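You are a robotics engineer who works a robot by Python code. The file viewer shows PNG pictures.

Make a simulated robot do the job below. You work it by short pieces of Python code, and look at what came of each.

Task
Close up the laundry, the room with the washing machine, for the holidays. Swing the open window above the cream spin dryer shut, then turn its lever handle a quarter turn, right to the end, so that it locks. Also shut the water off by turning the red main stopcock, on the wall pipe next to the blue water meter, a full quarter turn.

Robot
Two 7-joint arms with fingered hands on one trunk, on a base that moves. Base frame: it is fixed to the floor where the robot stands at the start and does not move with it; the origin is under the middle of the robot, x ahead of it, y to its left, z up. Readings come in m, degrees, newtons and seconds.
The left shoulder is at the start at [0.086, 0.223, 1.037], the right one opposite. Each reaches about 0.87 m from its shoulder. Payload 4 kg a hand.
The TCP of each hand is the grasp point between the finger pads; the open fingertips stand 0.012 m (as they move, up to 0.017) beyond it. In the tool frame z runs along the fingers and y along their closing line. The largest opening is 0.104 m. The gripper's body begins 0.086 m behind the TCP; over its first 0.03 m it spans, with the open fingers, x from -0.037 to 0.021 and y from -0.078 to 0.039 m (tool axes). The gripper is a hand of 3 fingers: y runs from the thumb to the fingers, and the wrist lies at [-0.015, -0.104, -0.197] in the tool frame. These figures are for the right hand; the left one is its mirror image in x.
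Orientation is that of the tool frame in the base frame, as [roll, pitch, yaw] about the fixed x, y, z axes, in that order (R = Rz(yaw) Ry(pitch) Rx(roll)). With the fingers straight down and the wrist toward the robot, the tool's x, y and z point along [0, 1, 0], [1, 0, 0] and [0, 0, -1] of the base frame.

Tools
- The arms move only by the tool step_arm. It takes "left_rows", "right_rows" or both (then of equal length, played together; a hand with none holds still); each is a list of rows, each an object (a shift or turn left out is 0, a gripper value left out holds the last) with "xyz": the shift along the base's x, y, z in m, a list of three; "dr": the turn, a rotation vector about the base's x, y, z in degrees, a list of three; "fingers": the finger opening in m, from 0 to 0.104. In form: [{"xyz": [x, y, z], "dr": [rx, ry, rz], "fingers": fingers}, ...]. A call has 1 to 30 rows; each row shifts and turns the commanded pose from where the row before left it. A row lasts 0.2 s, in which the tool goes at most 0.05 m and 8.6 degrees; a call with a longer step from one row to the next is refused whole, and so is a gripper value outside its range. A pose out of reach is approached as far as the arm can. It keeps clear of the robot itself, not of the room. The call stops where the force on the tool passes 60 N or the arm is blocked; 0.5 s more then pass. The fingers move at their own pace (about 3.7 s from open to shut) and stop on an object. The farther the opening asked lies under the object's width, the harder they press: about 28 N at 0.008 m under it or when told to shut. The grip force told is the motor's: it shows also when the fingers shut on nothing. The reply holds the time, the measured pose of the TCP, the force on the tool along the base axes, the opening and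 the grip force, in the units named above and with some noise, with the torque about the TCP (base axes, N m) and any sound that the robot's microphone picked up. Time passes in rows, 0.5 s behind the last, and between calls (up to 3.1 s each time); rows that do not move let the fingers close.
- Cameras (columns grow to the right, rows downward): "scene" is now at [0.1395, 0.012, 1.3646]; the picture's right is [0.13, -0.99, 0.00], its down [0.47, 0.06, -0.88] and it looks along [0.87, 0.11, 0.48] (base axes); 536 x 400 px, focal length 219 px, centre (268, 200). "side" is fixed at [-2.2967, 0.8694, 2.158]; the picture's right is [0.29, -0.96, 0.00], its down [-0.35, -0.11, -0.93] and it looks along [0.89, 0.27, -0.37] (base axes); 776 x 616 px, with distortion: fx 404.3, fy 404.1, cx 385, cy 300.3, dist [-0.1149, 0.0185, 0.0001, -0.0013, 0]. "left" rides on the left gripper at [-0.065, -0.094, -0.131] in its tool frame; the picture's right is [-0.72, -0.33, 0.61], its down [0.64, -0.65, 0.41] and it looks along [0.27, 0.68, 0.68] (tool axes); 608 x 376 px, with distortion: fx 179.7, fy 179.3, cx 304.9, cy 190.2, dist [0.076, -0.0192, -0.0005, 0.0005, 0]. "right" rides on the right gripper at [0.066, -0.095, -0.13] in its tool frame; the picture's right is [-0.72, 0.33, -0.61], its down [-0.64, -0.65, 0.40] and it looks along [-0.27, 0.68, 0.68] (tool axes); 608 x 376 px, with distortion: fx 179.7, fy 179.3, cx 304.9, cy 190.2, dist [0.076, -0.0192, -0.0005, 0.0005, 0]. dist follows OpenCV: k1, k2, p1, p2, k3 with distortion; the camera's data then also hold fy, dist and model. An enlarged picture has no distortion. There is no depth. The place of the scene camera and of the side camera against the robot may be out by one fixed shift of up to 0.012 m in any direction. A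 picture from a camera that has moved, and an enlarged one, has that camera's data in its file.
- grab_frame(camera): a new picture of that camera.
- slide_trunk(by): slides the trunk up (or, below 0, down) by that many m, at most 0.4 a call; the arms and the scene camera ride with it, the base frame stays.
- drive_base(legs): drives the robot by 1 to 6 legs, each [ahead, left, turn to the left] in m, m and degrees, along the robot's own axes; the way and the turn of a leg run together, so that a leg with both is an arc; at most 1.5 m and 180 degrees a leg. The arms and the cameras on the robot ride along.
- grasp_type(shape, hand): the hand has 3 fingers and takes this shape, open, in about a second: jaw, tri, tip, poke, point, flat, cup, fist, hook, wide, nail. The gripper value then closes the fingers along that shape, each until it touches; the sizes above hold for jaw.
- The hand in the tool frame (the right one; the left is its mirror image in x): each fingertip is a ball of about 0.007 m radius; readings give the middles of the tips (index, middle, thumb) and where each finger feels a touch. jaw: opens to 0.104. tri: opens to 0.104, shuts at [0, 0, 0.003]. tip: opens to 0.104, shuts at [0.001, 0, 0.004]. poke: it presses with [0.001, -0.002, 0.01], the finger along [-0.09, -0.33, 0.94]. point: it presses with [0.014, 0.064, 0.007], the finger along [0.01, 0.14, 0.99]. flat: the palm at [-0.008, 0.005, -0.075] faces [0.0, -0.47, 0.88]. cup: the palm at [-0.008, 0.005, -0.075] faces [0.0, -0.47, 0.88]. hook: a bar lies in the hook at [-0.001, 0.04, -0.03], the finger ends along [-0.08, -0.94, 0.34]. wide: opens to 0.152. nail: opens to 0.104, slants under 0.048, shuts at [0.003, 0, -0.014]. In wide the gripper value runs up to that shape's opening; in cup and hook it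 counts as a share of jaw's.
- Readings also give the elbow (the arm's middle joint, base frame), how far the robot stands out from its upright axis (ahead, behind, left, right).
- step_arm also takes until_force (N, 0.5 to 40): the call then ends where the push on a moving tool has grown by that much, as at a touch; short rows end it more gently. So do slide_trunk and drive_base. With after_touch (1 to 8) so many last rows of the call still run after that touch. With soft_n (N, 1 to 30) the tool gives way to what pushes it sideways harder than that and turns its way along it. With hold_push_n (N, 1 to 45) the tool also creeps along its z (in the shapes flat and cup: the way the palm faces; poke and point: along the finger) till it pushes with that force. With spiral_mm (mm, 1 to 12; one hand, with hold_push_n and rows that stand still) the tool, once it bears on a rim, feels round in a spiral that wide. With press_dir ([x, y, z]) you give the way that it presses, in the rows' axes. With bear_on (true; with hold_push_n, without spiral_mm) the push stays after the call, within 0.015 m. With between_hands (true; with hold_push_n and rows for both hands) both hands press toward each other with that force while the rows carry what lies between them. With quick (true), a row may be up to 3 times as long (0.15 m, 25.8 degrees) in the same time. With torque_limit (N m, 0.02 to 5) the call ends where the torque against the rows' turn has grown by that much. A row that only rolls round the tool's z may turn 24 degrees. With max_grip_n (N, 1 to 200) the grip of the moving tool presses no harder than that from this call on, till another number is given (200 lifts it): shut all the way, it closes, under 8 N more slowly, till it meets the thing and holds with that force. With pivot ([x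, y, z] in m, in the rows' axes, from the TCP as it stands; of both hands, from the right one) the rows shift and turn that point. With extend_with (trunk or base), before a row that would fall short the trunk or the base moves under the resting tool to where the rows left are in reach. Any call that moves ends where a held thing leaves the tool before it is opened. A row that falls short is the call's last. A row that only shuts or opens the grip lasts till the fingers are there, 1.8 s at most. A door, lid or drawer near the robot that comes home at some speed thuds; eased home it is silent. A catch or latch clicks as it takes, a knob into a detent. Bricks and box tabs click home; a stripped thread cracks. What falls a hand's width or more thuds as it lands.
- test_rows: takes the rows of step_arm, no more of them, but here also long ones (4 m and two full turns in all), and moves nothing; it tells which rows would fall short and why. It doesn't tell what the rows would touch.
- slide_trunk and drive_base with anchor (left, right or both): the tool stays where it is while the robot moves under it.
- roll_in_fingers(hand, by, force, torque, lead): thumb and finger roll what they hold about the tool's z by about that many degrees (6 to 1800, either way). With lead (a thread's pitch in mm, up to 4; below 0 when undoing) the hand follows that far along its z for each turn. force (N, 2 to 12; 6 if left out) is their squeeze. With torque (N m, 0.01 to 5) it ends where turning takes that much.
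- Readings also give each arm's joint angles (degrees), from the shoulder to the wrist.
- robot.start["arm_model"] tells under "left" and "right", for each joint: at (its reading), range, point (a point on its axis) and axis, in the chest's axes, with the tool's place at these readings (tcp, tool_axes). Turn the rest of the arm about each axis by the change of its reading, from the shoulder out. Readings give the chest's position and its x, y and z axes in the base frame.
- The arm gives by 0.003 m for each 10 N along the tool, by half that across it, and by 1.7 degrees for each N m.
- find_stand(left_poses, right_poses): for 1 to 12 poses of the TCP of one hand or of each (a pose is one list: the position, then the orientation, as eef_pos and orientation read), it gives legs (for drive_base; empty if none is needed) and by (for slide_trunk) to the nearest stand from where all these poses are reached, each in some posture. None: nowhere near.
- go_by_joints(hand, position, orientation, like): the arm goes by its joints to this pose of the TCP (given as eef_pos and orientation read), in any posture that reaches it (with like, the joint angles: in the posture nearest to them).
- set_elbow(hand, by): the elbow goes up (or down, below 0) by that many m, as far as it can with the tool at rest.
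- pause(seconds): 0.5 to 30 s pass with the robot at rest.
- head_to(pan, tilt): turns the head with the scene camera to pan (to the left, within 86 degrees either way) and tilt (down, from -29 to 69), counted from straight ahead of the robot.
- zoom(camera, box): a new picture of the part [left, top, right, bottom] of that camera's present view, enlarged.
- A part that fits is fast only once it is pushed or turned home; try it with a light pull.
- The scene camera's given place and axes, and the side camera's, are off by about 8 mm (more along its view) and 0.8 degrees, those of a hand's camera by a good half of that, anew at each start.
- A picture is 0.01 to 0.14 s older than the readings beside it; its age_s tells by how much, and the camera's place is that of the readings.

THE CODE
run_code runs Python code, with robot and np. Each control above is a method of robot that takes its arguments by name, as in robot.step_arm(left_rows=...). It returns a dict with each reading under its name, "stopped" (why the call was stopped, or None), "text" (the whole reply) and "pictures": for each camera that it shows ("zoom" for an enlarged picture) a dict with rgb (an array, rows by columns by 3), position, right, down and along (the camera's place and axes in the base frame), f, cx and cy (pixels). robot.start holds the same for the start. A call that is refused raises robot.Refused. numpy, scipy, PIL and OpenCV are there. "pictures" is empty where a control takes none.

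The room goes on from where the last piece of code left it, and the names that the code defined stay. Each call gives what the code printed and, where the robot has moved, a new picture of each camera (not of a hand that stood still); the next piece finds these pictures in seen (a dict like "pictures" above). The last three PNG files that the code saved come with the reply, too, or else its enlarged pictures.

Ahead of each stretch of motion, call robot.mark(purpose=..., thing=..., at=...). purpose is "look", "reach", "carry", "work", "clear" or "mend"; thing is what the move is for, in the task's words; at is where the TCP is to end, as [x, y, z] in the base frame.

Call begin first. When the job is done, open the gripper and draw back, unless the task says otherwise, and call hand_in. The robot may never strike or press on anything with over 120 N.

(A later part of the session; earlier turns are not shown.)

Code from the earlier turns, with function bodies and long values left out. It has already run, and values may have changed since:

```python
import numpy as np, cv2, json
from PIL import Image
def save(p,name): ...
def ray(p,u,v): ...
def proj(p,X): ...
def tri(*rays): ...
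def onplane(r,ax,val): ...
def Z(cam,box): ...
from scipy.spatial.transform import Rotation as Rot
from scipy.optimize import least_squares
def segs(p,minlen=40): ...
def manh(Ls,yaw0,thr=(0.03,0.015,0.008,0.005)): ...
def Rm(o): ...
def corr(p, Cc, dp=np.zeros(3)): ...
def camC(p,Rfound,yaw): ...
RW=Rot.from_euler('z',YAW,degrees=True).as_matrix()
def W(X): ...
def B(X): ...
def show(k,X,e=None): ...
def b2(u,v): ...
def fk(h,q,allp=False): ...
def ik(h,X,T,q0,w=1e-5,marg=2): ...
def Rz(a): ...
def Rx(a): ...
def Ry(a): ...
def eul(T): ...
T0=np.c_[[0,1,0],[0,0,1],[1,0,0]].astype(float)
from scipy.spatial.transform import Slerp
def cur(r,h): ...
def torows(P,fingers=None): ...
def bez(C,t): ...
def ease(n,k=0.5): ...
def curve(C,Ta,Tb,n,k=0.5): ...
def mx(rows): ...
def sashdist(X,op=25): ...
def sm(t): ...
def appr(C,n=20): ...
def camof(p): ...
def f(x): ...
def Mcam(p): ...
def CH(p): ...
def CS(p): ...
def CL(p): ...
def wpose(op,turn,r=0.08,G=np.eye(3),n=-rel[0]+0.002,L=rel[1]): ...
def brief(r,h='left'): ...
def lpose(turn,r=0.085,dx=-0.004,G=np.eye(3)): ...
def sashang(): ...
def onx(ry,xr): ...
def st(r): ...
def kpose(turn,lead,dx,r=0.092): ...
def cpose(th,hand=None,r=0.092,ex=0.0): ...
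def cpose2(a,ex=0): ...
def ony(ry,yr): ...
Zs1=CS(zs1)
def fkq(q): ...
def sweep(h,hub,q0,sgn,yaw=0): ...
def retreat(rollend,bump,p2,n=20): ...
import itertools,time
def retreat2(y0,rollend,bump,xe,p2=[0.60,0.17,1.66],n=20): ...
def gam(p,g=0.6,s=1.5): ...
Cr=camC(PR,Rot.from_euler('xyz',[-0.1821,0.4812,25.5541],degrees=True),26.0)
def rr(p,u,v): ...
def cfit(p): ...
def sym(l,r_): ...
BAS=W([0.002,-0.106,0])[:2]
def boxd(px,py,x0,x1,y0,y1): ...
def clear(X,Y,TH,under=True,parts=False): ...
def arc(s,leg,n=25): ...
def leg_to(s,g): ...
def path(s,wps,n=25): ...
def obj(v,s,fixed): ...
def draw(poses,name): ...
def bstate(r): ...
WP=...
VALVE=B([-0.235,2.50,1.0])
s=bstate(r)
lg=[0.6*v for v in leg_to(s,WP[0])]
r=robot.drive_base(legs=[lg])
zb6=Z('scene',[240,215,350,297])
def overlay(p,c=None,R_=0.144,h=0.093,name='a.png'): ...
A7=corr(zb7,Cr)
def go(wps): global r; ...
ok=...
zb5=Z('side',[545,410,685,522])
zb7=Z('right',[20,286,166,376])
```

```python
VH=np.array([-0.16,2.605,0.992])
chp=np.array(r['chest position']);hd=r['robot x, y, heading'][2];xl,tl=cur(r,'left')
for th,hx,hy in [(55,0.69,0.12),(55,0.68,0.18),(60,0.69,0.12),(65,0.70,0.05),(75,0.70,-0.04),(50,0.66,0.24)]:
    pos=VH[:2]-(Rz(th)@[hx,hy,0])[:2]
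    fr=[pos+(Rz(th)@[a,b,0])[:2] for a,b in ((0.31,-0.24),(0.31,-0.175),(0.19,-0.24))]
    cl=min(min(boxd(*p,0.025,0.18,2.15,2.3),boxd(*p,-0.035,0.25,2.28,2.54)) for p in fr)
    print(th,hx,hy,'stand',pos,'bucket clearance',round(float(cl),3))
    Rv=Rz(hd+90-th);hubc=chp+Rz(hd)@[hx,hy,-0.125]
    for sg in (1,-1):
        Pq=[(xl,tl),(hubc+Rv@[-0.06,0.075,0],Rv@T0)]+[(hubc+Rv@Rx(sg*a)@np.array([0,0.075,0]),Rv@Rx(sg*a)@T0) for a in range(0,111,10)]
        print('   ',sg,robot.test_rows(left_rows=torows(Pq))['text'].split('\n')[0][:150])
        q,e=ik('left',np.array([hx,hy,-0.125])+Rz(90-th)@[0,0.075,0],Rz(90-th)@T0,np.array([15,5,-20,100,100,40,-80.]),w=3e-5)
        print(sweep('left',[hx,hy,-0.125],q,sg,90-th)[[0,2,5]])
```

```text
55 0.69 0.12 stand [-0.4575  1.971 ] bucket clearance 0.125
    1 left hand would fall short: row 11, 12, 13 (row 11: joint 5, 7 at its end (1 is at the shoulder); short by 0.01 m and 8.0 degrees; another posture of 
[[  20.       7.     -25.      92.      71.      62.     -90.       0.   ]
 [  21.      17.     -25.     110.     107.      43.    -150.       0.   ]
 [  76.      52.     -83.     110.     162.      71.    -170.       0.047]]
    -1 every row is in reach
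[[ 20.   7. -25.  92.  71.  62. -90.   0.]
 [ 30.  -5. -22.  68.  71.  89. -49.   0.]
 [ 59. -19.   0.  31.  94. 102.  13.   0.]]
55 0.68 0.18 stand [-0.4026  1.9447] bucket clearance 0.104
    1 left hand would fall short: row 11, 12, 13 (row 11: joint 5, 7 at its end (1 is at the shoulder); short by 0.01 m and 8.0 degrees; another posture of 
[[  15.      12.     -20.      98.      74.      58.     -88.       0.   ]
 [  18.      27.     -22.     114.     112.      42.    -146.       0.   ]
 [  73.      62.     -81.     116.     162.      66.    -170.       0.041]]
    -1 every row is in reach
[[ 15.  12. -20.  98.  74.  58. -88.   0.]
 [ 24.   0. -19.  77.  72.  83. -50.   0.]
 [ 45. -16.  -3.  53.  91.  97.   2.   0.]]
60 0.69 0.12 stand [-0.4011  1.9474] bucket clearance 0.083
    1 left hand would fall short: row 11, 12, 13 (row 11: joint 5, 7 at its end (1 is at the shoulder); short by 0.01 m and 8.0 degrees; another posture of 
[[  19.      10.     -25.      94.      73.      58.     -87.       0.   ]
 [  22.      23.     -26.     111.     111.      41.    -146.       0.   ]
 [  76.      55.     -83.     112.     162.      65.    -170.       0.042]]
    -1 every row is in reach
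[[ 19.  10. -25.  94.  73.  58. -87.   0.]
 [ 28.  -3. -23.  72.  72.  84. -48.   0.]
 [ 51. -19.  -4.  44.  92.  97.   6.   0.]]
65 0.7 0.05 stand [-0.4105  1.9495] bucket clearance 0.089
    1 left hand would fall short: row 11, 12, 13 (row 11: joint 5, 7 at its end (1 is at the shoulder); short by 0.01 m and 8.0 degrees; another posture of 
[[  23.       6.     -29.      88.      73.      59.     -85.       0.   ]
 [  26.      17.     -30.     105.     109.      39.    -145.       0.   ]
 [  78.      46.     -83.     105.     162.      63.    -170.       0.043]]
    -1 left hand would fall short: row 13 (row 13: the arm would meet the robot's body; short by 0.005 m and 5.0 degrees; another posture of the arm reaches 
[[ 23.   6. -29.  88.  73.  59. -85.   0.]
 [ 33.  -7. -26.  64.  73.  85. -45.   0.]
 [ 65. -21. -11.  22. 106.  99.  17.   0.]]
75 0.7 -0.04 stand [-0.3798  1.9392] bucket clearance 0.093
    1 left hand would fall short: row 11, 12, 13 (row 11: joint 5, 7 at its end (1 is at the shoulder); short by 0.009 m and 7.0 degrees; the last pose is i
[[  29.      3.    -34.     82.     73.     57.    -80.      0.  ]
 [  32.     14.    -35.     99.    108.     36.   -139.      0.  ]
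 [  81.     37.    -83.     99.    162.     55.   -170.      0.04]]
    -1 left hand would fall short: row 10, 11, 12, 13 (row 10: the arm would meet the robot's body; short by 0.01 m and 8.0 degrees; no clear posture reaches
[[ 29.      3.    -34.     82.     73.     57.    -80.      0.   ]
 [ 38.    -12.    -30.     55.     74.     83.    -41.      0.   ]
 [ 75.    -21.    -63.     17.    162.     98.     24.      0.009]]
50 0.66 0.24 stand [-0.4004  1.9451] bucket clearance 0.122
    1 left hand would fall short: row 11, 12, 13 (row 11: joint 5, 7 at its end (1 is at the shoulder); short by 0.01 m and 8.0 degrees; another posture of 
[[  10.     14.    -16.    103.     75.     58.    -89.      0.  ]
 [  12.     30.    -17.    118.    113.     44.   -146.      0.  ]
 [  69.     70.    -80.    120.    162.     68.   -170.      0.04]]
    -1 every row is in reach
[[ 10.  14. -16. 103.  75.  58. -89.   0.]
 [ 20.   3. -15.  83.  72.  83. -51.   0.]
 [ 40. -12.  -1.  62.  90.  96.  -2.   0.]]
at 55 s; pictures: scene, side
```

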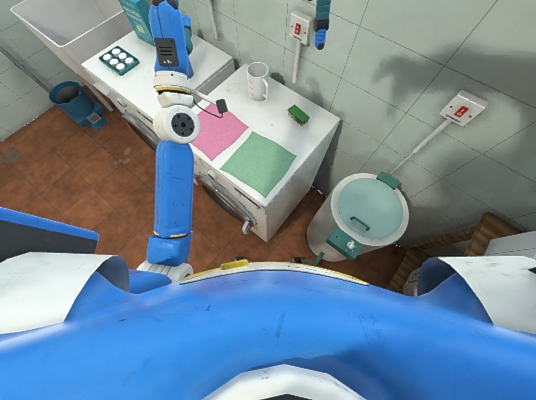

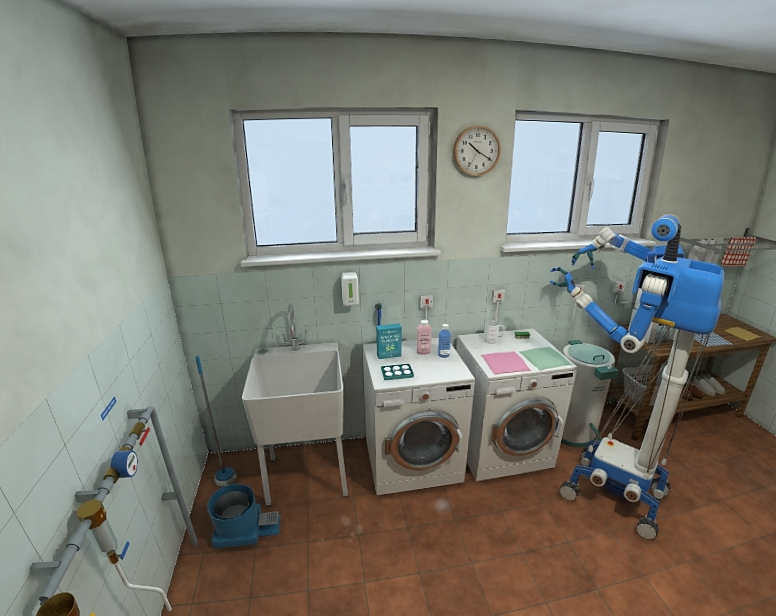

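```python
def vtest(th,hx,hy,hz,mids,verbose=True):
    Rv=Rz(hd+90-th);hubc=chp+Rz(hd)@[hx,hy,hz];res=[]
    xpre=hubc+Rv@[-0.06,0.075,0]
    for sg in (1,-1):
        Pq=[(xl,tl)]+[(xl+(xpre-xl)*f,Rz(hd+(90-th)*g)@Ry(p)@Rx(ro)@T0) for f,g,p,ro in mids]+[(xpre,Rv@T0)]+[(hubc+Rv@Rx(sg*a)@np.array([0,0.075,0]),Rv@Rx(sg*a)@T0) for a in range(0,111,10)]
        tx=robot.test_rows(left_rows=torows(Pq))['text'].split('\n')[0]
        res.append(tx[:100]+' /%d'%(len(Pq)-1))
    return res
for cfg in [(58,0.69,0.14,-0.125),(62,0.74,0.14,-0.125),(62,0.74,0.14,0.0),(70,0.78,0.12,-0.125),(62,0.72,0.14,-0.25)]:
    for mids in ([],[(0.1,0.5,0,0)],[(0.2,0.5,6,0),(0.5,0.9,5,0)]):
        print(cfg,mids);print('   ','\n    '.join(vtest(*cfg,mids)))
```

```text
(58, 0.69, 0.14, -0.125) []
    left hand would fall short: row 11, 12, 13 (row 11: joint 5, 7 at its end (1 is at the shoulder); sh /13
    every row is in reach /13
(58, 0.69, 0.14, -0.125) [(0.1, 0.5, 0, 0)]
    left hand would fall short: row 12, 13, 14 (row 12: joint 5, 7 at its end (1 is at the shoulder); sh /14
    every row is in reach /14
(58, 0.69, 0.14, -0.125) [(0.2, 0.5, 6, 0), (0.5, 0.9, 5, 0)]
    left hand would fall short: row 13, 14, 15 (row 13: joint 5, 7 at its end (1 is at the shoulder); sh /15
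    every row is in reach /15
(62, 0.74, 0.14, -0.125) []
    left hand would fall short: row 11, 12, 13 (row 11: joint 5, 7 at its end (1 is at the shoulder); sh /13
    every row is in reach /13
(62, 0.74, 0.14, -0.125) [(0.1, 0.5, 0, 0)]
    left hand would fall short: row 12, 13, 14 (row 12: joint 5, 7 at its end (1 is at the shoulder); sh /14
    every row is in reach /14
(62, 0.74, 0.14, -0.125) [(0.2, 0.5, 6, 0), (0.5, 0.9, 5, 0)]
    left hand would fall short: row 13, 14, 15 (row 13: joint 5 at its end (1 is at the shoulder); short /15
    every row is in reach /15
(62, 0.74, 0.14, 0.0) []
    left hand would fall short: row 9, 10, 11, 12, 13 (row 9: joint 5 at its end (1 is at the shoulder); /13
    left hand would fall short: row 13 (row 13: the arm would meet the other arm; short by 0.012 m and 9 /13
(62, 0.74, 0.14, 0.0) [(0.1, 0.5, 0, 0)]
    left hand would fall short: row 10, 11, 12, 13, 14 (row 10: joint 5 at its end (1 is at the shoulder /14
    left hand would fall short: row 14 (row 14: the arm would meet the other arm; short by 0.012 m and 9 /14
(62, 0.74, 0.14, 0.0) [(0.2, 0.5, 6, 0), (0.5, 0.9, 5, 0)]
    left hand would fall short: row 11, 12, 13, 14, 15 (row 11: joint 5 at its end (1 is at the shoulder /15
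    left hand would fall short: row 15 (row 15: the arm would meet the other arm; short by 0.012 m and 9 /15
(70, 0.78, 0.12, -0.125) []
    every row is in reach /13
    left hand would fall short: row 11, 12, 13 (row 11: the arm is stretched; short by 0.007 m and 5.0 d /13
(70, 0.78, 0.12, -0.125) [(0.1, 0.5, 0, 0)]
    every row is in reach /14
    left hand would fall short: row 12, 13, 14 (row 12: the arm is stretched; short by 0.009 m and 5.0 d /14
(70, 0.78, 0.12, -0.125) [(0.2, 0.5, 6, 0), (0.5, 0.9, 5, 0)]
    left hand would fall short: row 14, 15 (row 14: joint 3, 5 at its end (1 is at the shoulder); short  /15
    left hand would fall short: row 13, 14, 15 (row 13: the arm is stretched; short by 0.008 m and 5.0 d /15
(62, 0.72, 0.14, -0.25) []
    every row is in reach /13
    left hand would fall short: row 8, 9, 10, 11, 12, 13 (row 8: the arm is stretched; short by 0.014 m  /13
(62, 0.72, 0.14, -0.25) [(0.1, 0.5, 0, 0)]
    every row is in reach /14
    left hand would fall short: row 9, 10, 11, 12, 13, 14 (row 9: the arm is stretched; short by 0.014 m /14
(62, 0.72, 0.14, -0.25) [(0.2, 0.5, 6, 0), (0.5, 0.9, 5, 0)]
    left hand would fall short: row 15 (row 15: joint 5, 7 at its end (1 is at the shoulder); short by 0 /15
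    left hand would fall short: row 10, 11, 12, 13, 14, 15 (row 10: the arm is stretched; short by 0.014 /15
at 55 s; pictures: scene, side
```

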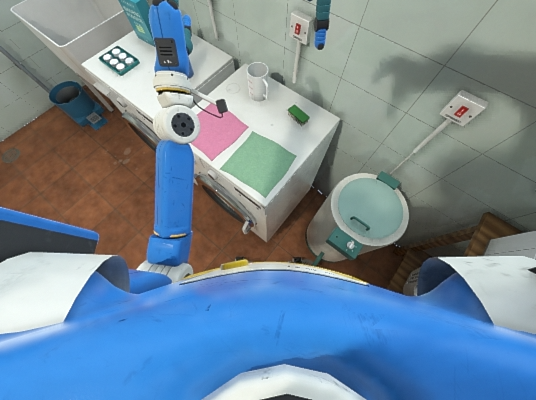

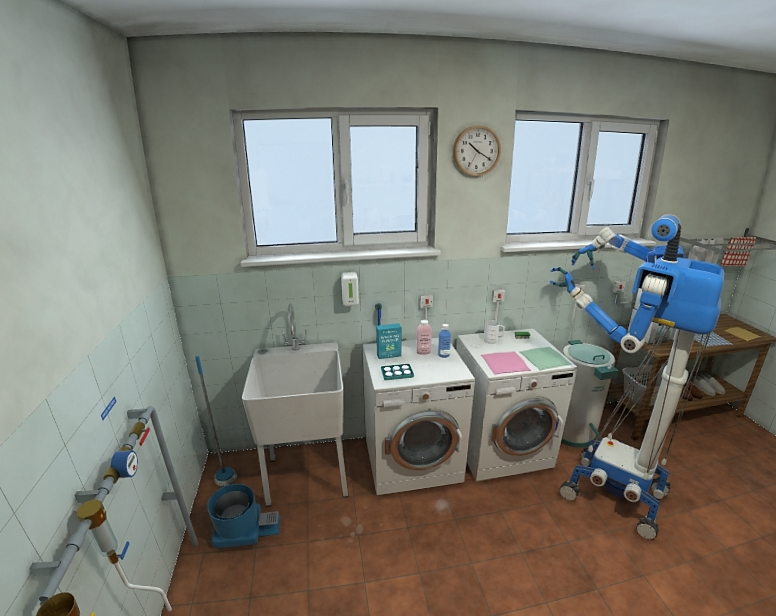

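```python
def stand(th,hx,hy):
    pos=VH[:2]-(Rz(th)@[hx,hy,0])[:2]
    fr=[pos+(Rz(th)@[0.31,b,0])[:2] for b in np.linspace(-0.24,-0.175,4)]
    return pos,min(min(boxd(*p,0.025,0.18,2.15,2.3),boxd(*p,-0.035,0.25,2.28,2.54)) for p in fr)
for th,hx,hy,hz in itertools.product((58,64,70),(0.69,0.72,0.75),(0.06,0.12,0.18),(-0.16,-0.20)):
    pos,cl=stand(th,hx,hy)
    if not 0.065<cl<0.125: continue
    res=vtest(th,hx,hy,hz,[])
    print((th,hx,hy,hz),np.round(pos,3),round(float(cl),3),[x.replace('left hand would fall short: ','')[:22] for x in res])
```

```text
(58, 0.69, 0.12, -0.16) [-0.424  1.956] 0.1 ['row 11, 12, 13 (row 11', 'every row is in reach ']
(58, 0.69, 0.12, -0.2) [-0.424  1.956] 0.1 ['row 12, 13 (row 12: jo', 'row 11, 12, 13 (row 11']
(58, 0.69, 0.18, -0.16) [-0.373  1.924] 0.092 ['row 11, 12, 13 (row 11', 'every row is in reach ']
(58, 0.69, 0.18, -0.2) [-0.373  1.924] 0.092 ['every row is in reach ', 'every row is in reach ']
(58, 0.72, 0.18, -0.16) [-0.389  1.899] 0.122 ['row 11, 12, 13 (row 11', 'every row is in reach ']
(58, 0.72, 0.18, -0.2) [-0.389  1.899] 0.122 ['every row is in reach ', 'row 11, 12, 13 (row 11']
(64, 0.69, 0.06, -0.16) [-0.409  1.959] 0.084 ['row 11, 12, 13 (row 11', 'row 12, 13 (row 12: th']
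(64, 0.69, 0.06, -0.2) [-0.409  1.959] 0.084 ['row 12, 13 (row 12: jo', 'row 10, 11, 12, 13 (ro']
(64, 0.72, 0.06, -0.16) [-0.422  1.932] 0.105 ['row 11, 12, 13 (row 11', 'row 9, 10, 11, 12, 13 ']
(64, 0.72, 0.06, -0.2) [-0.422  1.932] 0.105 ['row 12, 13 (row 12: jo', 'row 8, 9, 10, 11, 12, ']
(64, 0.72, 0.12, -0.16) [-0.368  1.905] 0.082 ['row 12, 13 (row 12: jo', 'every row is in reach ']
(64, 0.72, 0.12, -0.2) [-0.368  1.905] 0.082 ['every row is in reach ', 'row 10, 11, 12, 13 (ro']
(64, 0.72, 0.18, -0.16) [-0.314  1.879] 0.083 ['every row is in reach ', 'every row is in reach ']
(64, 0.72, 0.18, -0.2) [-0.314  1.879] 0.083 ['every row is in reach ', 'every row is in reach ']
(64, 0.75, 0.12, -0.16) [-0.381  1.878] 0.112 ['row 12, 13 (row 12: jo', 'row 10, 11, 12, 13 (ro']
(64, 0.75, 0.12, -0.2) [-0.381  1.878] 0.112 ['every row is in reach ', 'row 8, 9, 10, 11, 12, ']
(64, 0.75, 0.18, -0.16) [-0.327  1.852] 0.113 ['every row is in reach ', 'every row is in reach ']
(64, 0.75, 0.18, -0.2) [-0.327  1.852] 0.113 ['every row is in reach ', 'row 10, 11, 12, 13 (ro']
(70, 0.75, 0.06, -0.16) [-0.36  1.88] 0.081 ['row 12, 13 (row 12: jo', 'row 9, 10, 11, 12, 13 ']
(70, 0.75, 0.06, -0.2) [-0.36  1.88] 0.081 ['every row is in reach ', 'row 7, 8, 9, 10, 11, 1']
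(70, 0.75, 0.12, -0.16) [-0.304  1.859] 0.076 ['every row is in reach ', 'every row is in reach ']
(70, 0.75, 0.12, -0.2) [-0.304  1.859] 0.076 ['every row is in reach ', 'row 10, 11, 12, 13 (ro']
(70, 0.75, 0.18, -0.16) [-0.247  1.839] 0.08 ['every row is in reach ', 'every row is in reach ']
(70, 0.75, 0.18, -0.2) [-0.247  1.839] 0.08 ['every row is in reach ', 'every row is in reach ']
at 55 s; pictures: scene, side
```

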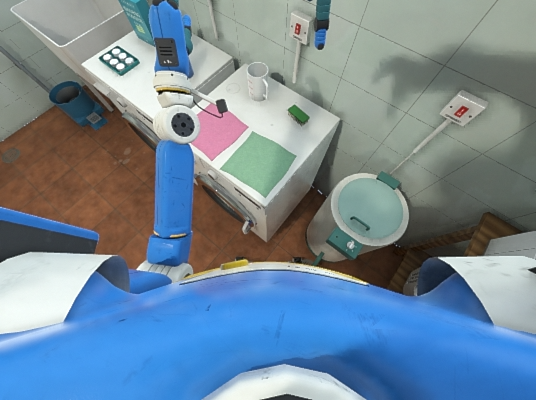

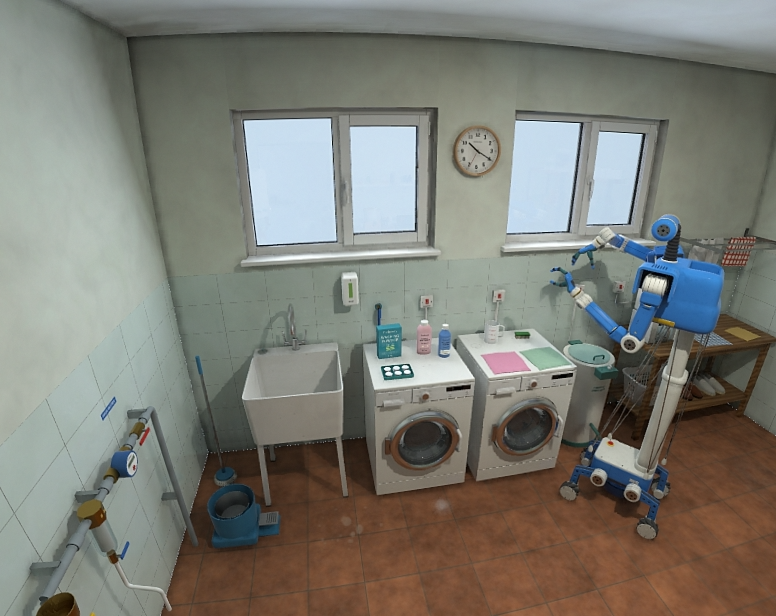

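```python
wps=[np.array([-0.29,0.165,43.8]),np.array([-0.40,0.36,58.]),np.array([-0.37,1.50,64.])]
c=clear(*path(bstate(r),wps,40).T,parts=True);print({k:round(float(v.min()),3) for k,v in c.items()})
robot.mark(purpose='reach',thing='red main stopcock',at=[float(v) for v in VALVE])
r=robot.head_to(pan=14,tilt=38)
if min(v.min() for v in c.values())>0.04: ok=go(wps)
zb5=Z('side',[545,410,685,522]);overlay(zb5)
pv1=robot.grab_frame(camera='scene')['pictures']['scene'];c=proj(CH(pv1),B(VH));print(c)
zv1=Z('scene',[int(c[0])-50,int(c[1])-33,int(c[0])+40,int(c[1])+34]);save(zv1,'b.png')
```

```text
{'basin': 0.046, 'dryer': 0.087, 'spout': 0.078, 'washer': 0.114}
plan [[-0.019, 0.244, 5.5], [0.082, 0.209, 14.2], [1.012, 0.527, 6.0]] {'basin': 0.046, 'dryer': 0.087, 'spout': 0.077, 'washer': 0.114}
None 65.4 [-0.3814  1.5159 64.5   ] {'basin': 1.112, 'dryer': 1.289, 'spout': 1.392, 'washer': 0.239} []
[266.6034 197.6153]
at 65 s; pictures: scene, right, left, side, a.png, b.png
```

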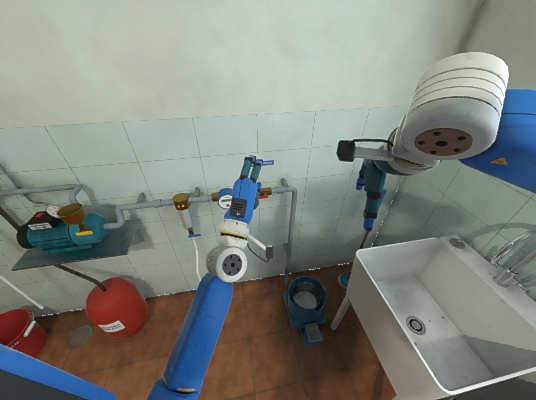

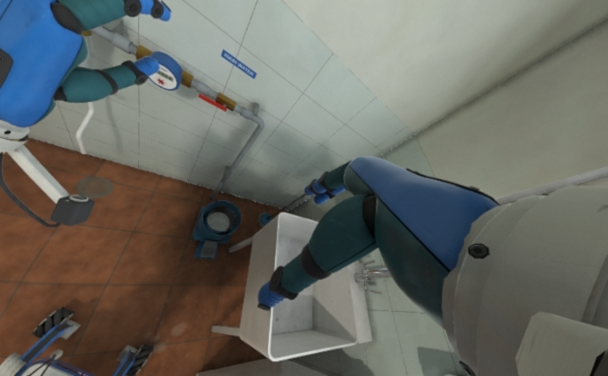

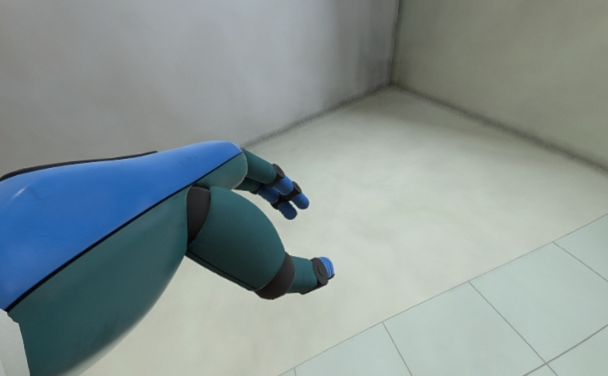

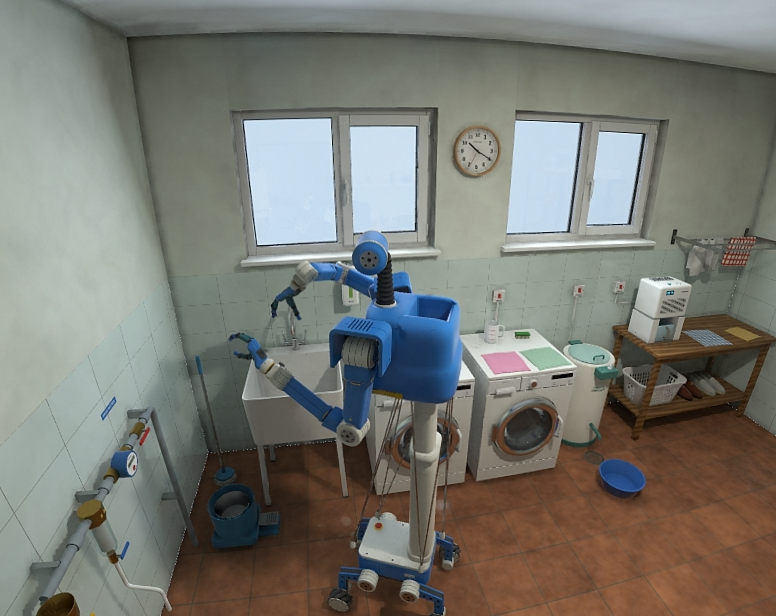

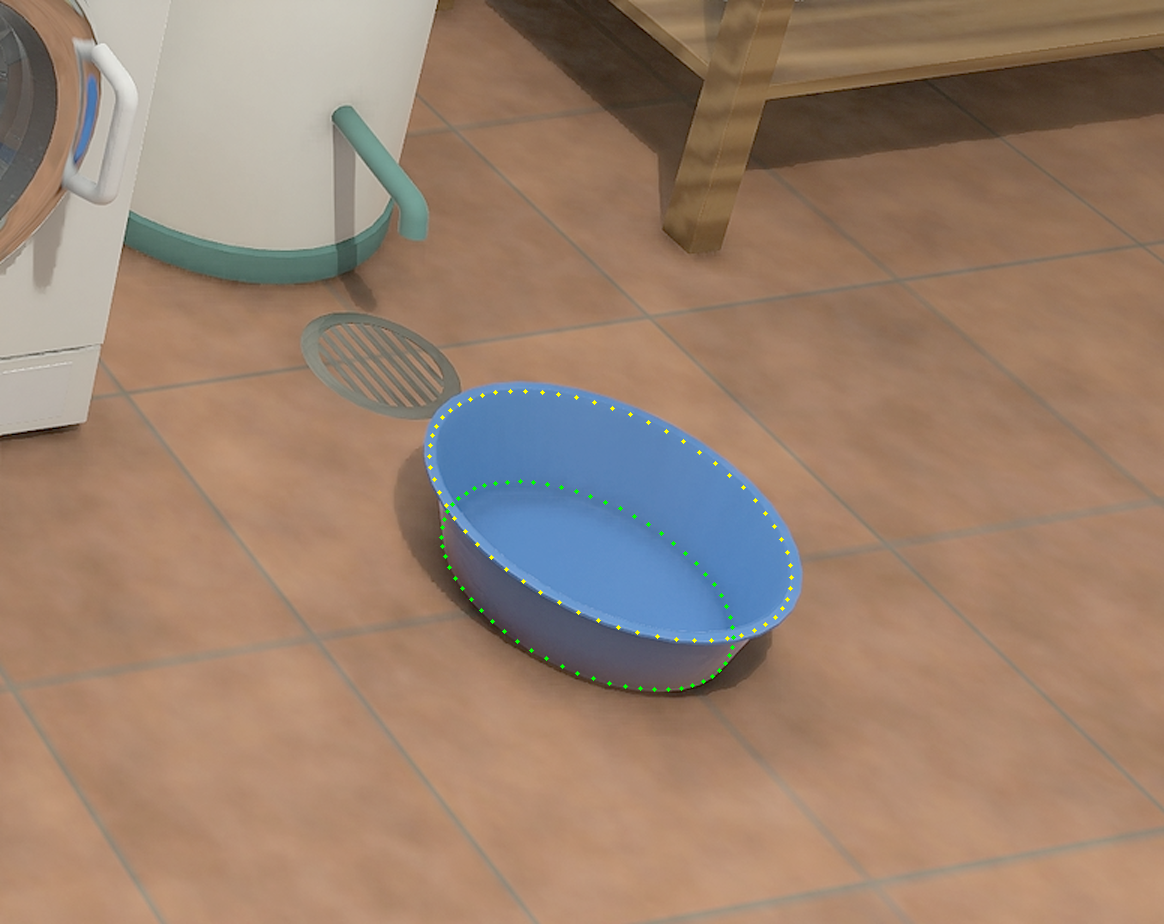

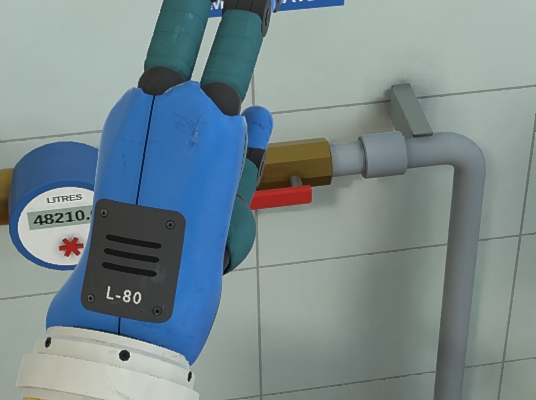

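```python
zv2=Z('right',[165,70,267,133]);zv3=Z('scene',[260,265,370,347+10])
show('lever root end',*tri(ray(CH(zv1),311,194),ray(Zs1,434,240)))
V3=CH(zv3)
```

```text
lever root end [-1.278  2.275  0.996] room [-0.151  2.605  0.996] [0.0019 0.0019]
at 65 s; pictures: 338_zoom.png, 339_zoom.png
```

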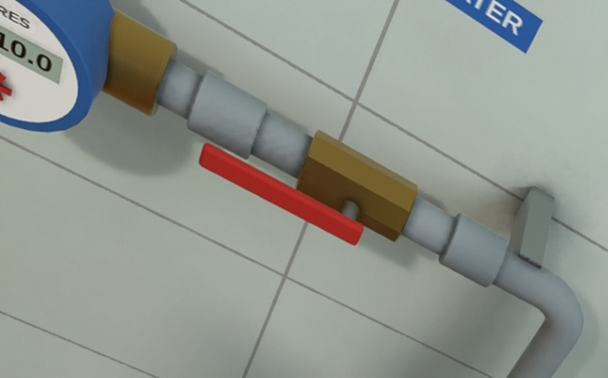

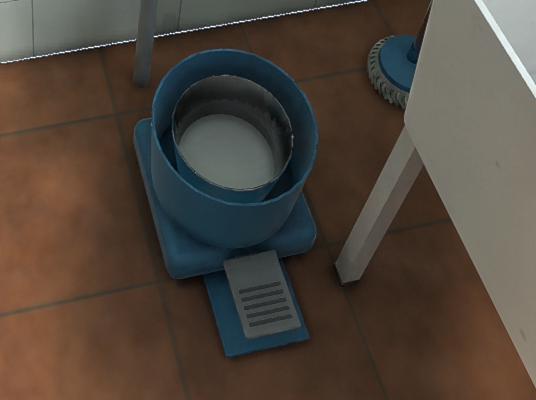

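```python
V2=corr(zv2,Cr)
show('root',*tri(ray(V2,360,235),ray(Zs1,434,240),ray(CH(zv1),311,194)));show('tip',*tri(ray(V2,203,154),ray(Zs1,361,363)))
ped=W(onplane(ray(V3,226,357),2,0.01));print(ped,W(onplane(ray(V3,172,280),2,0.01)),W(onplane(ray(V3,340,285),2,0.0)))
VH=np.array([-0.162,2.605,0.996])
pos,cl=stand(64,0.73,0.20);print(pos,cl)
if cl>0.07 and ped[1]>2.135:
    r=robot.slide_trunk(by=-0.348);print(r['stopped'])
    ok=go([np.r_[pos,64.]])
    print(r['text'])
    pv2=robot.grab_frame(camera='scene')['pictures']['scene'];c=proj(CH(pv2),B(VH));print(c)
    zv4=Z('scene',[int(c[0])-70,int(c[1])-45,int(c[0])+50,int(c[1])+45])
    zv5=Z('side',[100,380,230,483])
```

```text
root [-1.278  2.272  0.995] room [-0.153  2.602  0.995] [0.0056 0.0011 0.0048]
tip [-1.371  2.223  0.995] room [-0.258  2.599  0.995] [0.004 0.004]
[0.0248 2.1545 0.01  ] [-0.0275  2.2791  0.01  ] [0.2488 2.2214 0.    ]
[-0.3023  1.8612] 0.09332328973442715
None
plan [[0.345, 0.079, -0.5]] {'basin': 1.12, 'dryer': 1.295, 'spout': 1.399, 'washer': 0.162}
None 73.3 [-0.3031  1.8605 63.9   ] {'basin': 1.44, 'dryer': 1.55, 'spout': 1.688, 'washer': 0.163} []
time: 73.3
left_eef_pos: [-1.2571, 2.1384, 1.0922]
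left_orientation: [90.9, -0.1, -179.8]
left_contact_force: [-0.1, -0.1, -0.3]
left_moment: [0.03, -0.02, 0.0]
left_finger_gap: 0.0492
left_finger_force: 0.1
left_shape: jaw
left_fingertips: [[-0.0062, 0.0304, 0.0041], [0.0107, 0.032, 0.0041], [0.0001, -0.0339, 0.0024]]
left_joint angles: [2.1, -0.6, -6.4, 118.9, 45.0, 7.7, -49.3]
left_elbow: [-1.3047, 1.6527, 0.8556]
right_eef_pos: [-1.0203, 2.0452, 1.1203]
right_orientation: [-179.8, 0.0, -179.8]
right_contact_force: [0.1, 0.2, -0.5]
right_moment: [0.01, 0.0, -0.01]
right_finger_gap: 0.1039
right_finger_force: 0.0
right_shape: jaw
right_fingertips: [[0.006, 0.0576, 0.0022], [-0.0105, 0.0596, 0.0045], [0.0005, -0.0584, 0.0027]]
right_joint angles: [82.2, 53.3, -49.4, 122.3, -112.3, 102.2, -101.0]
right_elbow: [-0.7014, 1.9009, 1.2237]
trunk travel left (down, up): [-0.587, 0.353]
robot x, y, heading: [-1.088, 1.5393, 89.9]
stands out: [0.615, 0.346, 0.305, 0.459]
chest position: [-1.088, 1.5405, 1.171]
chest axes: [[-0.0034, 1.0, -0.0018], [-1.0, -0.0034, 0.0003], [0.0003, 0.0018, 1.0]]
head pan, tilt: [14.0, 38.1]
[260.7473 178.374 ]
at 73 s; pictures: scene, right, left, side, 343_zoom.png, 344_zoom.png
```

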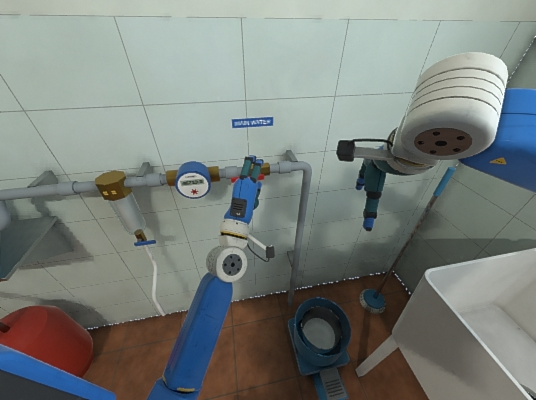

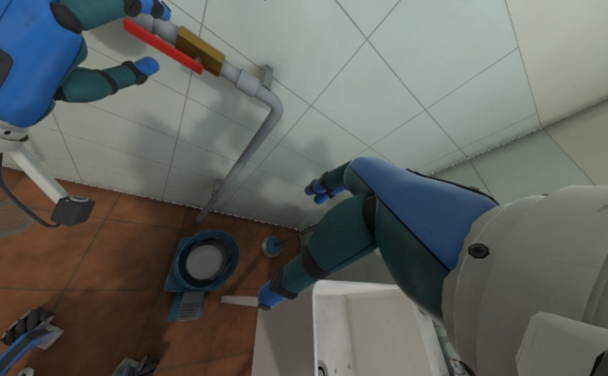

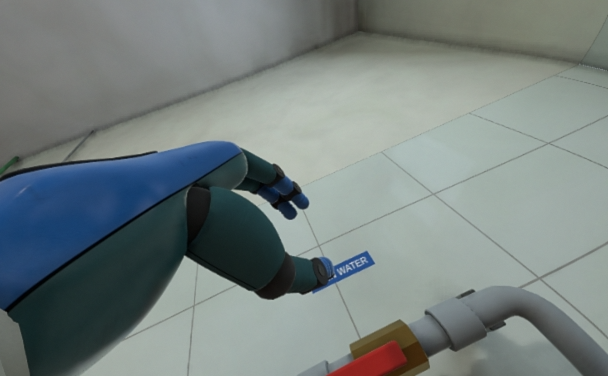

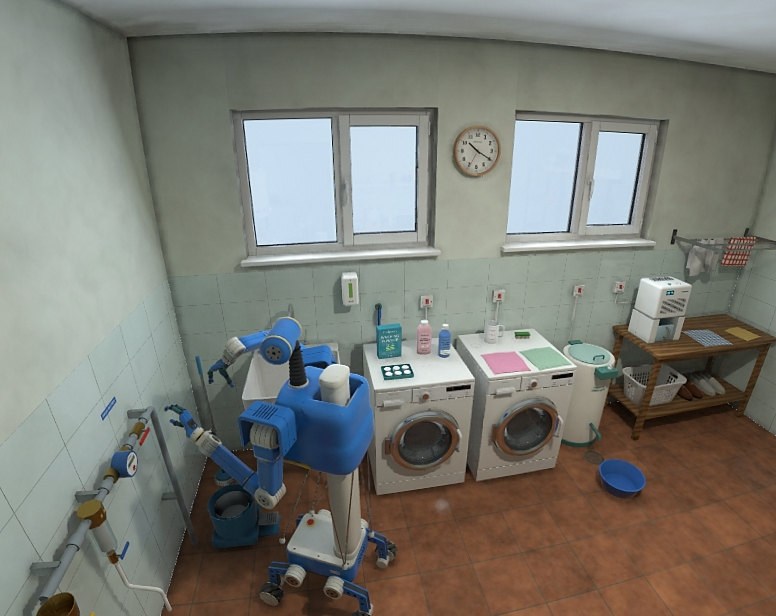

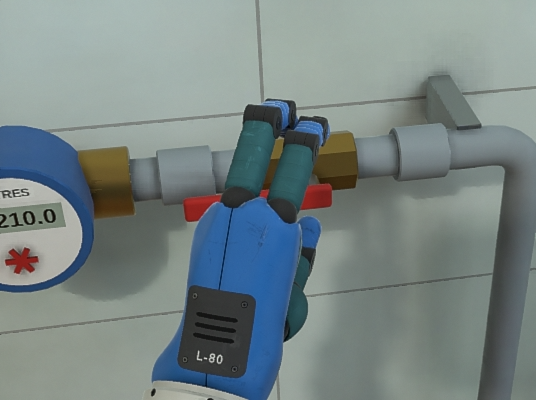

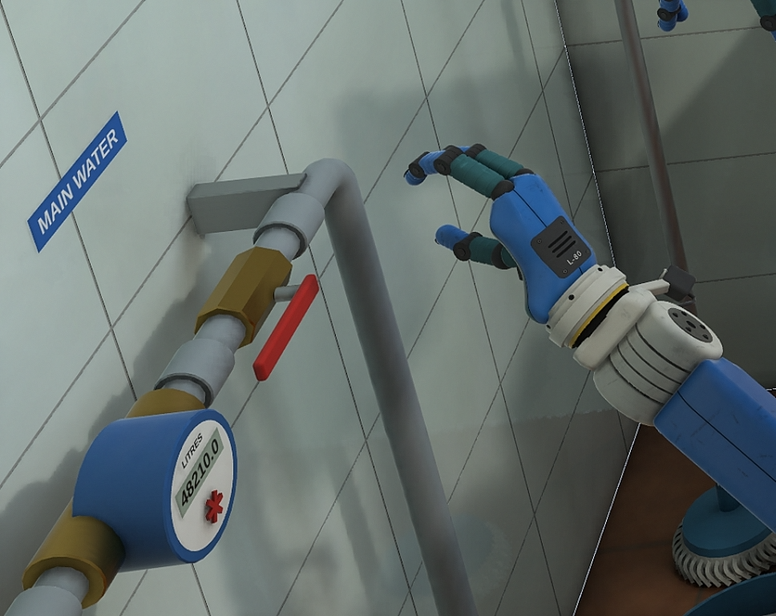

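```python
zv6=Z('right',[105,0,251,90]);zv7=Z('left',[310,301,431,376])
xl,tl=cur(r,'left');tipsX=[xl+tl@np.array(t) for t in r['left_fingertips']]
V4,V5,V6,V7=CH(zv4),CS(zv5),corr(zv6,Cr),CL(zv7)
for P_ in (V4,V5,V6): print([np.round(proj(P_,X),1) for X in tipsX])
```

```text
[array([312.4, 137.6]), array([283.2, 131.2]), array([302.8, 234.5])]
[array([432.5, 162.1]), array([415.4, 173.3]), array([446.3, 233.4])]
[array([231.7,   1.1]), array([161.6, -76.8]), array([178.5, 233.1])]
at 73 s; pictures: 346_zoom.png, 347_zoom.png
```

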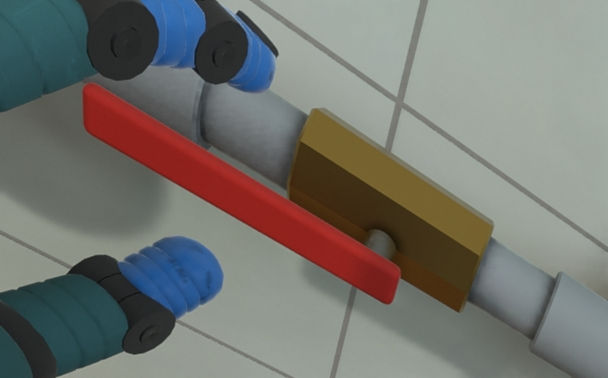

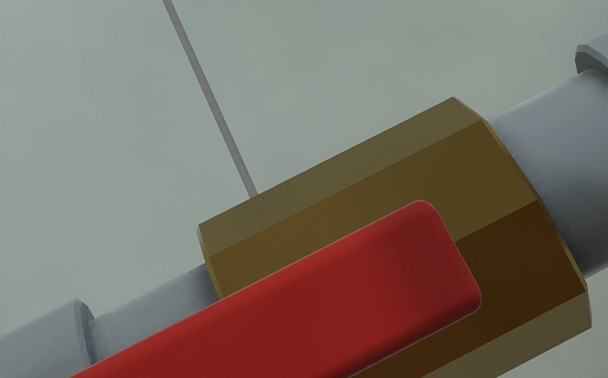

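```python
O2=[('f2',0,V4,311,227),('f0',0,V4,319,131),('f1',1,V5,414,176),('f2',1,V5,445,235),('f2',2,V6,188,272),('f0',2,V6,246,60),
('root',0,V4,331,195),('root',1,V5,313,285),('root',2,V6,394,285),('root',3,V7,457,250),
('tip',0,V4,185,210),('tip',1,V5,261,371),('tip',2,V6,87,107),
('stem',2,V6,380,243),('stem',1,V5,277,295)]
nm=['root','tip','stem']
def f2(x):
    D=x[:12].reshape(4,3);Xs=x[12:].reshape(-1,3);res=[]
    for n_,k,p,u,v in O2:
        X=tipsX[int(n_[1])] if n_[0]=='f' else Xs[nm.index(n_)]
        o,d=ray(p,u,v);res+=list(np.cross(X-o-D[k],d)/0.001)
    return np.r_[res,D[0]/0.006,D[1]/0.006,D[2]/0.008,D[3]/0.002]
s=least_squares(f2,np.r_[np.zeros(12),B([-0.153,2.6,0.995]),B([-0.258,2.6,0.995]),B([-0.165,2.63,0.995])])
print(s.x[:12].reshape(4,3));print([round(float(np.linalg.norm(e)),1) for e in s.fun[:3*len(O2)].reshape(-1,3)])
for n_,X in zip(nm,s.x[12:].reshape(-1,3)): print(n_,W(X))
print('hand',W(xl))
yy=W(s.x[12:15])[1]
print('width',ony(ray(V7,424,198),yy),ony(ray(V7,483,308),yy))
print('thick',onx(ray(Zs1,352,357),-0.257),onx(ray(Zs1,366,353),-0.257),onx(ray(Zs1,357,377),-0.257),onx(ray(Zs1,371,374),-0.257))
print('meter face',W(tri(ray(V4,22,238),ray(V5,205,487))[0]))
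```

```text
[[-0.004  -0.0002 -0.005 ]
 [ 0.0005 -0.0009  0.002 ]
 [-0.003  -0.0018  0.0096]
 [-0.0016 -0.0005  0.0002]]
[1.3, 0.4, 0.4, 0.7, 1.1, 0.5, 0.3, 1.3, 1.2, 0.4, 1.1, 0.5, 0.8, 0.0, 0.0]
root [-0.1555  2.6008  0.9991]
tip [-0.2605  2.5986  1.0012]
stem [-0.1668  2.6229  1.0003]
hand [-0.1925  2.4731  1.0922]
width [-0.1542  2.6008  1.0079] [-0.1544  2.6008  0.9899]
thick [-0.257   2.6054  1.0025] [-0.257   2.5979  1.0041] [-0.257   2.606   0.9886] [-0.257   2.5986  0.9895]
meter face [-0.3728  2.5959  0.9951]
at 73 s; pictures: none, as the robot has not moved
```

```python
VH=np.array([-0.166,2.600,1.000]);RV=RW@Rz(90)
def vpose(a,r=0.073,dx=-0.003,lead=0.0,hand=None):
    return B(VH)+RV@(np.array([dx,0,0])+Rx(a)@np.array([0,r,lead])),RV@Rx(a if hand is None else hand)@T0
xg,tg=vpose(0)
C_=[xl,B([-0.222,2.49,1.01]),B([-0.239,2.52,0.999]),xg]
sl=Slerp([0,1],Rot.from_matrix([tl,tg]))
Pp=[(bez(C_,t),sl(min(1,1-(1-min(1,t/0.85))**1.5)).as_matrix()) for t in ease(13,0.6)]
rows=torows(Pp,0.04);print(mx(rows));print(np.array([W(p[0]) for p in Pp]))
ok=True
for sg in (1,-1):
    tx=robot.test_rows(left_rows=rows+torows([vpose(sg*a,lead=sg*0.02*(a>0)) for a in range(0,100,8)]))['text'].split('\n')[0];print(tx);ok&=tx.startswith('every')
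if ok:
    robot.mark(purpose='reach',thing='red main stopcock',at=[float(v) for v in xg])
    r=robot.step_arm(left_rows=rows);brief(r)
    x7,t7=cur(r,'left');print(W(x7),W(xg))
    zw1=Z('left',[240,175,420,287]);zw2=Z('side',[100,390,210,477])
```

```text
(np.float64(0.016348213702393106), np.float64(3.402092028960668))
[[-0.1925  2.4731  1.0922]
 [-0.196   2.4752  1.0825]
 [-0.2009  2.4786  1.0697]
 [-0.2067  2.4832  1.0556]
 [-0.2128  2.4894  1.0417]
 [-0.2188  2.4973  1.0293]
 [-0.2243  2.507   1.0191]
 [-0.2291  2.5185  1.0113]
 [-0.2329  2.5317  1.006 ]
 [-0.2357  2.5461  1.0027]
 [-0.2375  2.561   1.0009]
 [-0.2385  2.5753  1.0001]
 [-0.2389  2.5878  0.9999]
 [-0.239   2.597   1.    ]]
every row is in reach
every row is in reach
time: 76.2
left_eef_pos: [-1.3553, 2.2297, 0.9986]
left_orientation: [89.9, 0.1, -153.8]
left_contact_force: [0.1, -0.7, 0.1]
left_moment: [0.03, -0.01, 0.03]
left_finger_gap: 0.0413
left_finger_force: 0.0
left_shape: jaw
left_fingertips: [[-0.0058, 0.0268, 0.0048], [0.0106, 0.0273, 0.0042], [0.0004, -0.0266, 0.0034]]
left_joint angles: [16.9, 12.3, -13.6, 85.3, 62.7, 48.8, -64.3]
left_elbow: [-1.3693, 1.737, 0.8819]
left joints allow a turn about the tool's z of: [260.0, -90.0]
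trunk travel left (down, up): [-0.587, 0.353]
robot x, y, heading: [-1.0879, 1.5393, 89.9]
chest position: [-1.0881, 1.5419, 1.1715]
[-0.2407  2.5982  0.9986] [-0.239  2.597  1.   ]
at 76 s; pictures: scene, left, side, 351_zoom.png, 352_zoom.png
```

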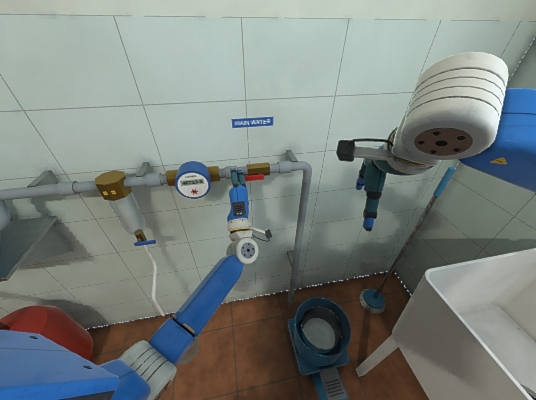

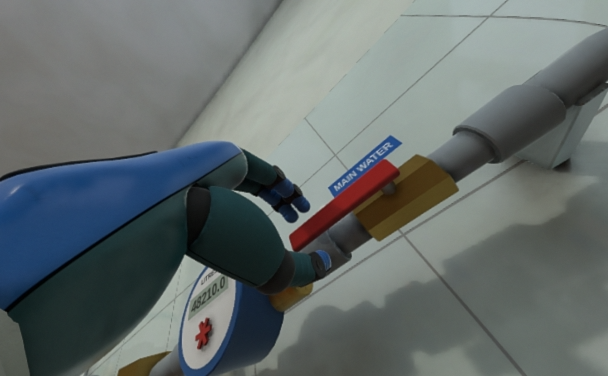

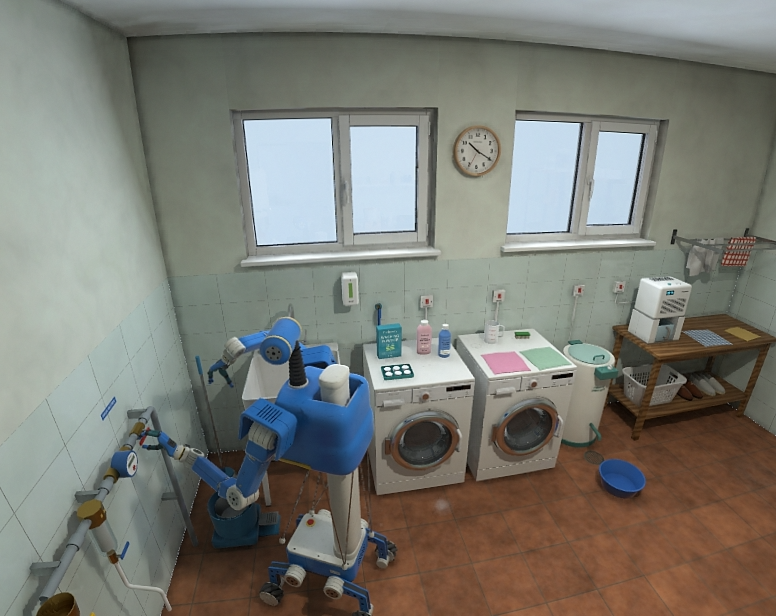

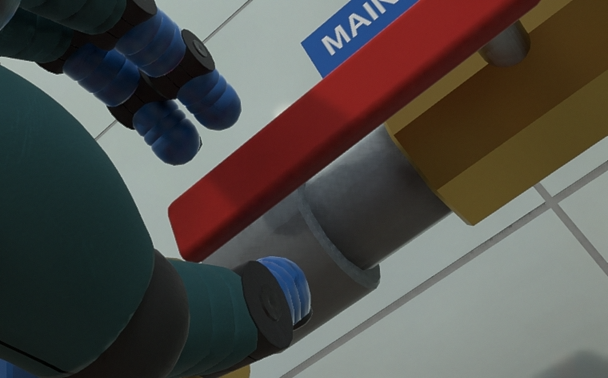

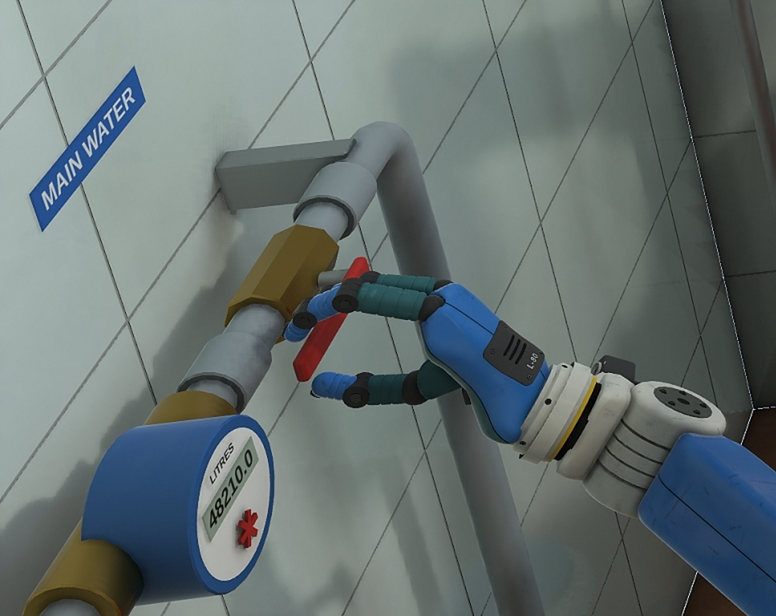

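```python
r=robot.step_arm(left_rows=[{'fingers':0.0}],max_grip_n=25);brief(r)
def vst(r):
    x,t=cur(r,'left');print('room',W(x),'cmd',W(Pp[-1][0]),'F tool',t.T@r['left_contact_force'],'F room',W(r['left_contact_force']))
    for k in r.get('left_touch',[]) or []:
        if k is not None and len(k)==3: print('  touch',W(x+t@np.array(k)))
vst(r)
if 0.01<r['left_finger_gap']<0.025:
    Pp=[vpose(a,lead=l,dx=d) for a,l,d in [(0,0,-0.003),(1,0.002,-0.0035),(2,0.005,-0.004),(3,0.008,-0.005),(4,0.010,-0.0055)]]
    robot.mark(purpose='work',thing='red main stopcock, a quarter turn',at=[float(v) for v in vpose(90)[0]])
    r=robot.step_arm(left_rows=torows(Pp));brief(r);vst(r)
zw1=Z('left',[240,150,440,274]);zw2=Z('side',[100,390,210,477]);zw3=Z('scene',[200,140,290,207])
```

```text
time: 78.2
left_eef_pos: [-1.356, 2.2293, 0.9999]
left_orientation: [89.9, 0.1, -153.8]
left_contact_force: [0.2, -0.2, 3.1]
left_mean force: [0.03, -0.2, 0.85]
left_moment: [0.02, 0.03, 0.04]
left_finger_gap: 0.0152
left_finger_force: 24.5
left_shape: jaw
left_fingertips: [[-0.0062, 0.0129, 0.002], [0.0108, 0.0146, 0.0041], [-0.0011, -0.0126, 0.0016]]
left_touch: [[-0.0057, 0.009, 0.0032], [0.0113, 0.0093, 0.0038], [-0.001, -0.009, 0.0016]]
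left_joint angles: [16.9, 12.3, -13.5, 85.3, 62.7, 48.7, -64.3]
left_elbow: [-1.3693, 1.737, 0.8819]
left joints allow a turn about the tool's z of: [260.0, -90.0]
trunk travel left (down, up): [-0.587, 0.353]
robot x, y, heading: [-1.0879, 1.5393, 89.9]
chest position: [-1.0876, 1.5413, 1.1699]
room [-0.2415  2.5981  0.9999] cmd [-0.239  2.597  1.   ] F tool [-0.0966  3.1003 -0.2623] F room [ 0.0921 -0.2674  3.1   ]
  touch [-0.2358  2.6013  1.0089]
  touch [-0.2528  2.6019  1.0092]
  touch [-0.2405  2.5997  0.9909]
time: 79.3
left_eef_pos: [-1.3534, 2.2286, 1.0131]
left_orientation: [90.2, -4.0, -153.8]
left_contact_force: [-0.4, 1.5, -4.3]
left_moment: [-0.03, 0.04, 0.01]
left_finger_gap: 0.0142
left_finger_force: 25.0
left_shape: jaw
left_fingertips: [[-0.0062, 0.0107, 0.0034], [0.0119, 0.0127, 0.0037], [0.0003, -0.0149, 0.0018]]
left_touch: [[-0.0052, 0.0066, 0.0029], [0.0106, 0.0082, 0.0031], [-0.0009, -0.0114, 0.0021]]
left_joint angles: [16.1, 12.4, -12.4, 88.9, 63.4, 44.2, -69.7]
left_elbow: [-1.3702, 1.73, 0.8794]
left joints allow a turn about the tool's z of: [250.0, -90.0]
trunk travel left (down, up): [-0.587, 0.353]
robot x, y, heading: [-1.0879, 1.5393, 89.9]
chest position: [-1.0892, 1.5436, 1.1713]
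room [-0.2395  2.5963  1.0131] cmd [-0.2381  2.5945  1.0151] F tool [-0.6026 -4.263   1.5374] F room [ 0.298   1.5235 -4.3   ]
  touch [-0.2338  2.5993  1.0193]
  touch [-0.2495  2.5994  1.022 ]
  touch [-0.2394  2.5984  1.0017]
at 79 s; pictures: scene, left, side, 356_zoom.png, 357_zoom.png, 358_zoom.png
```

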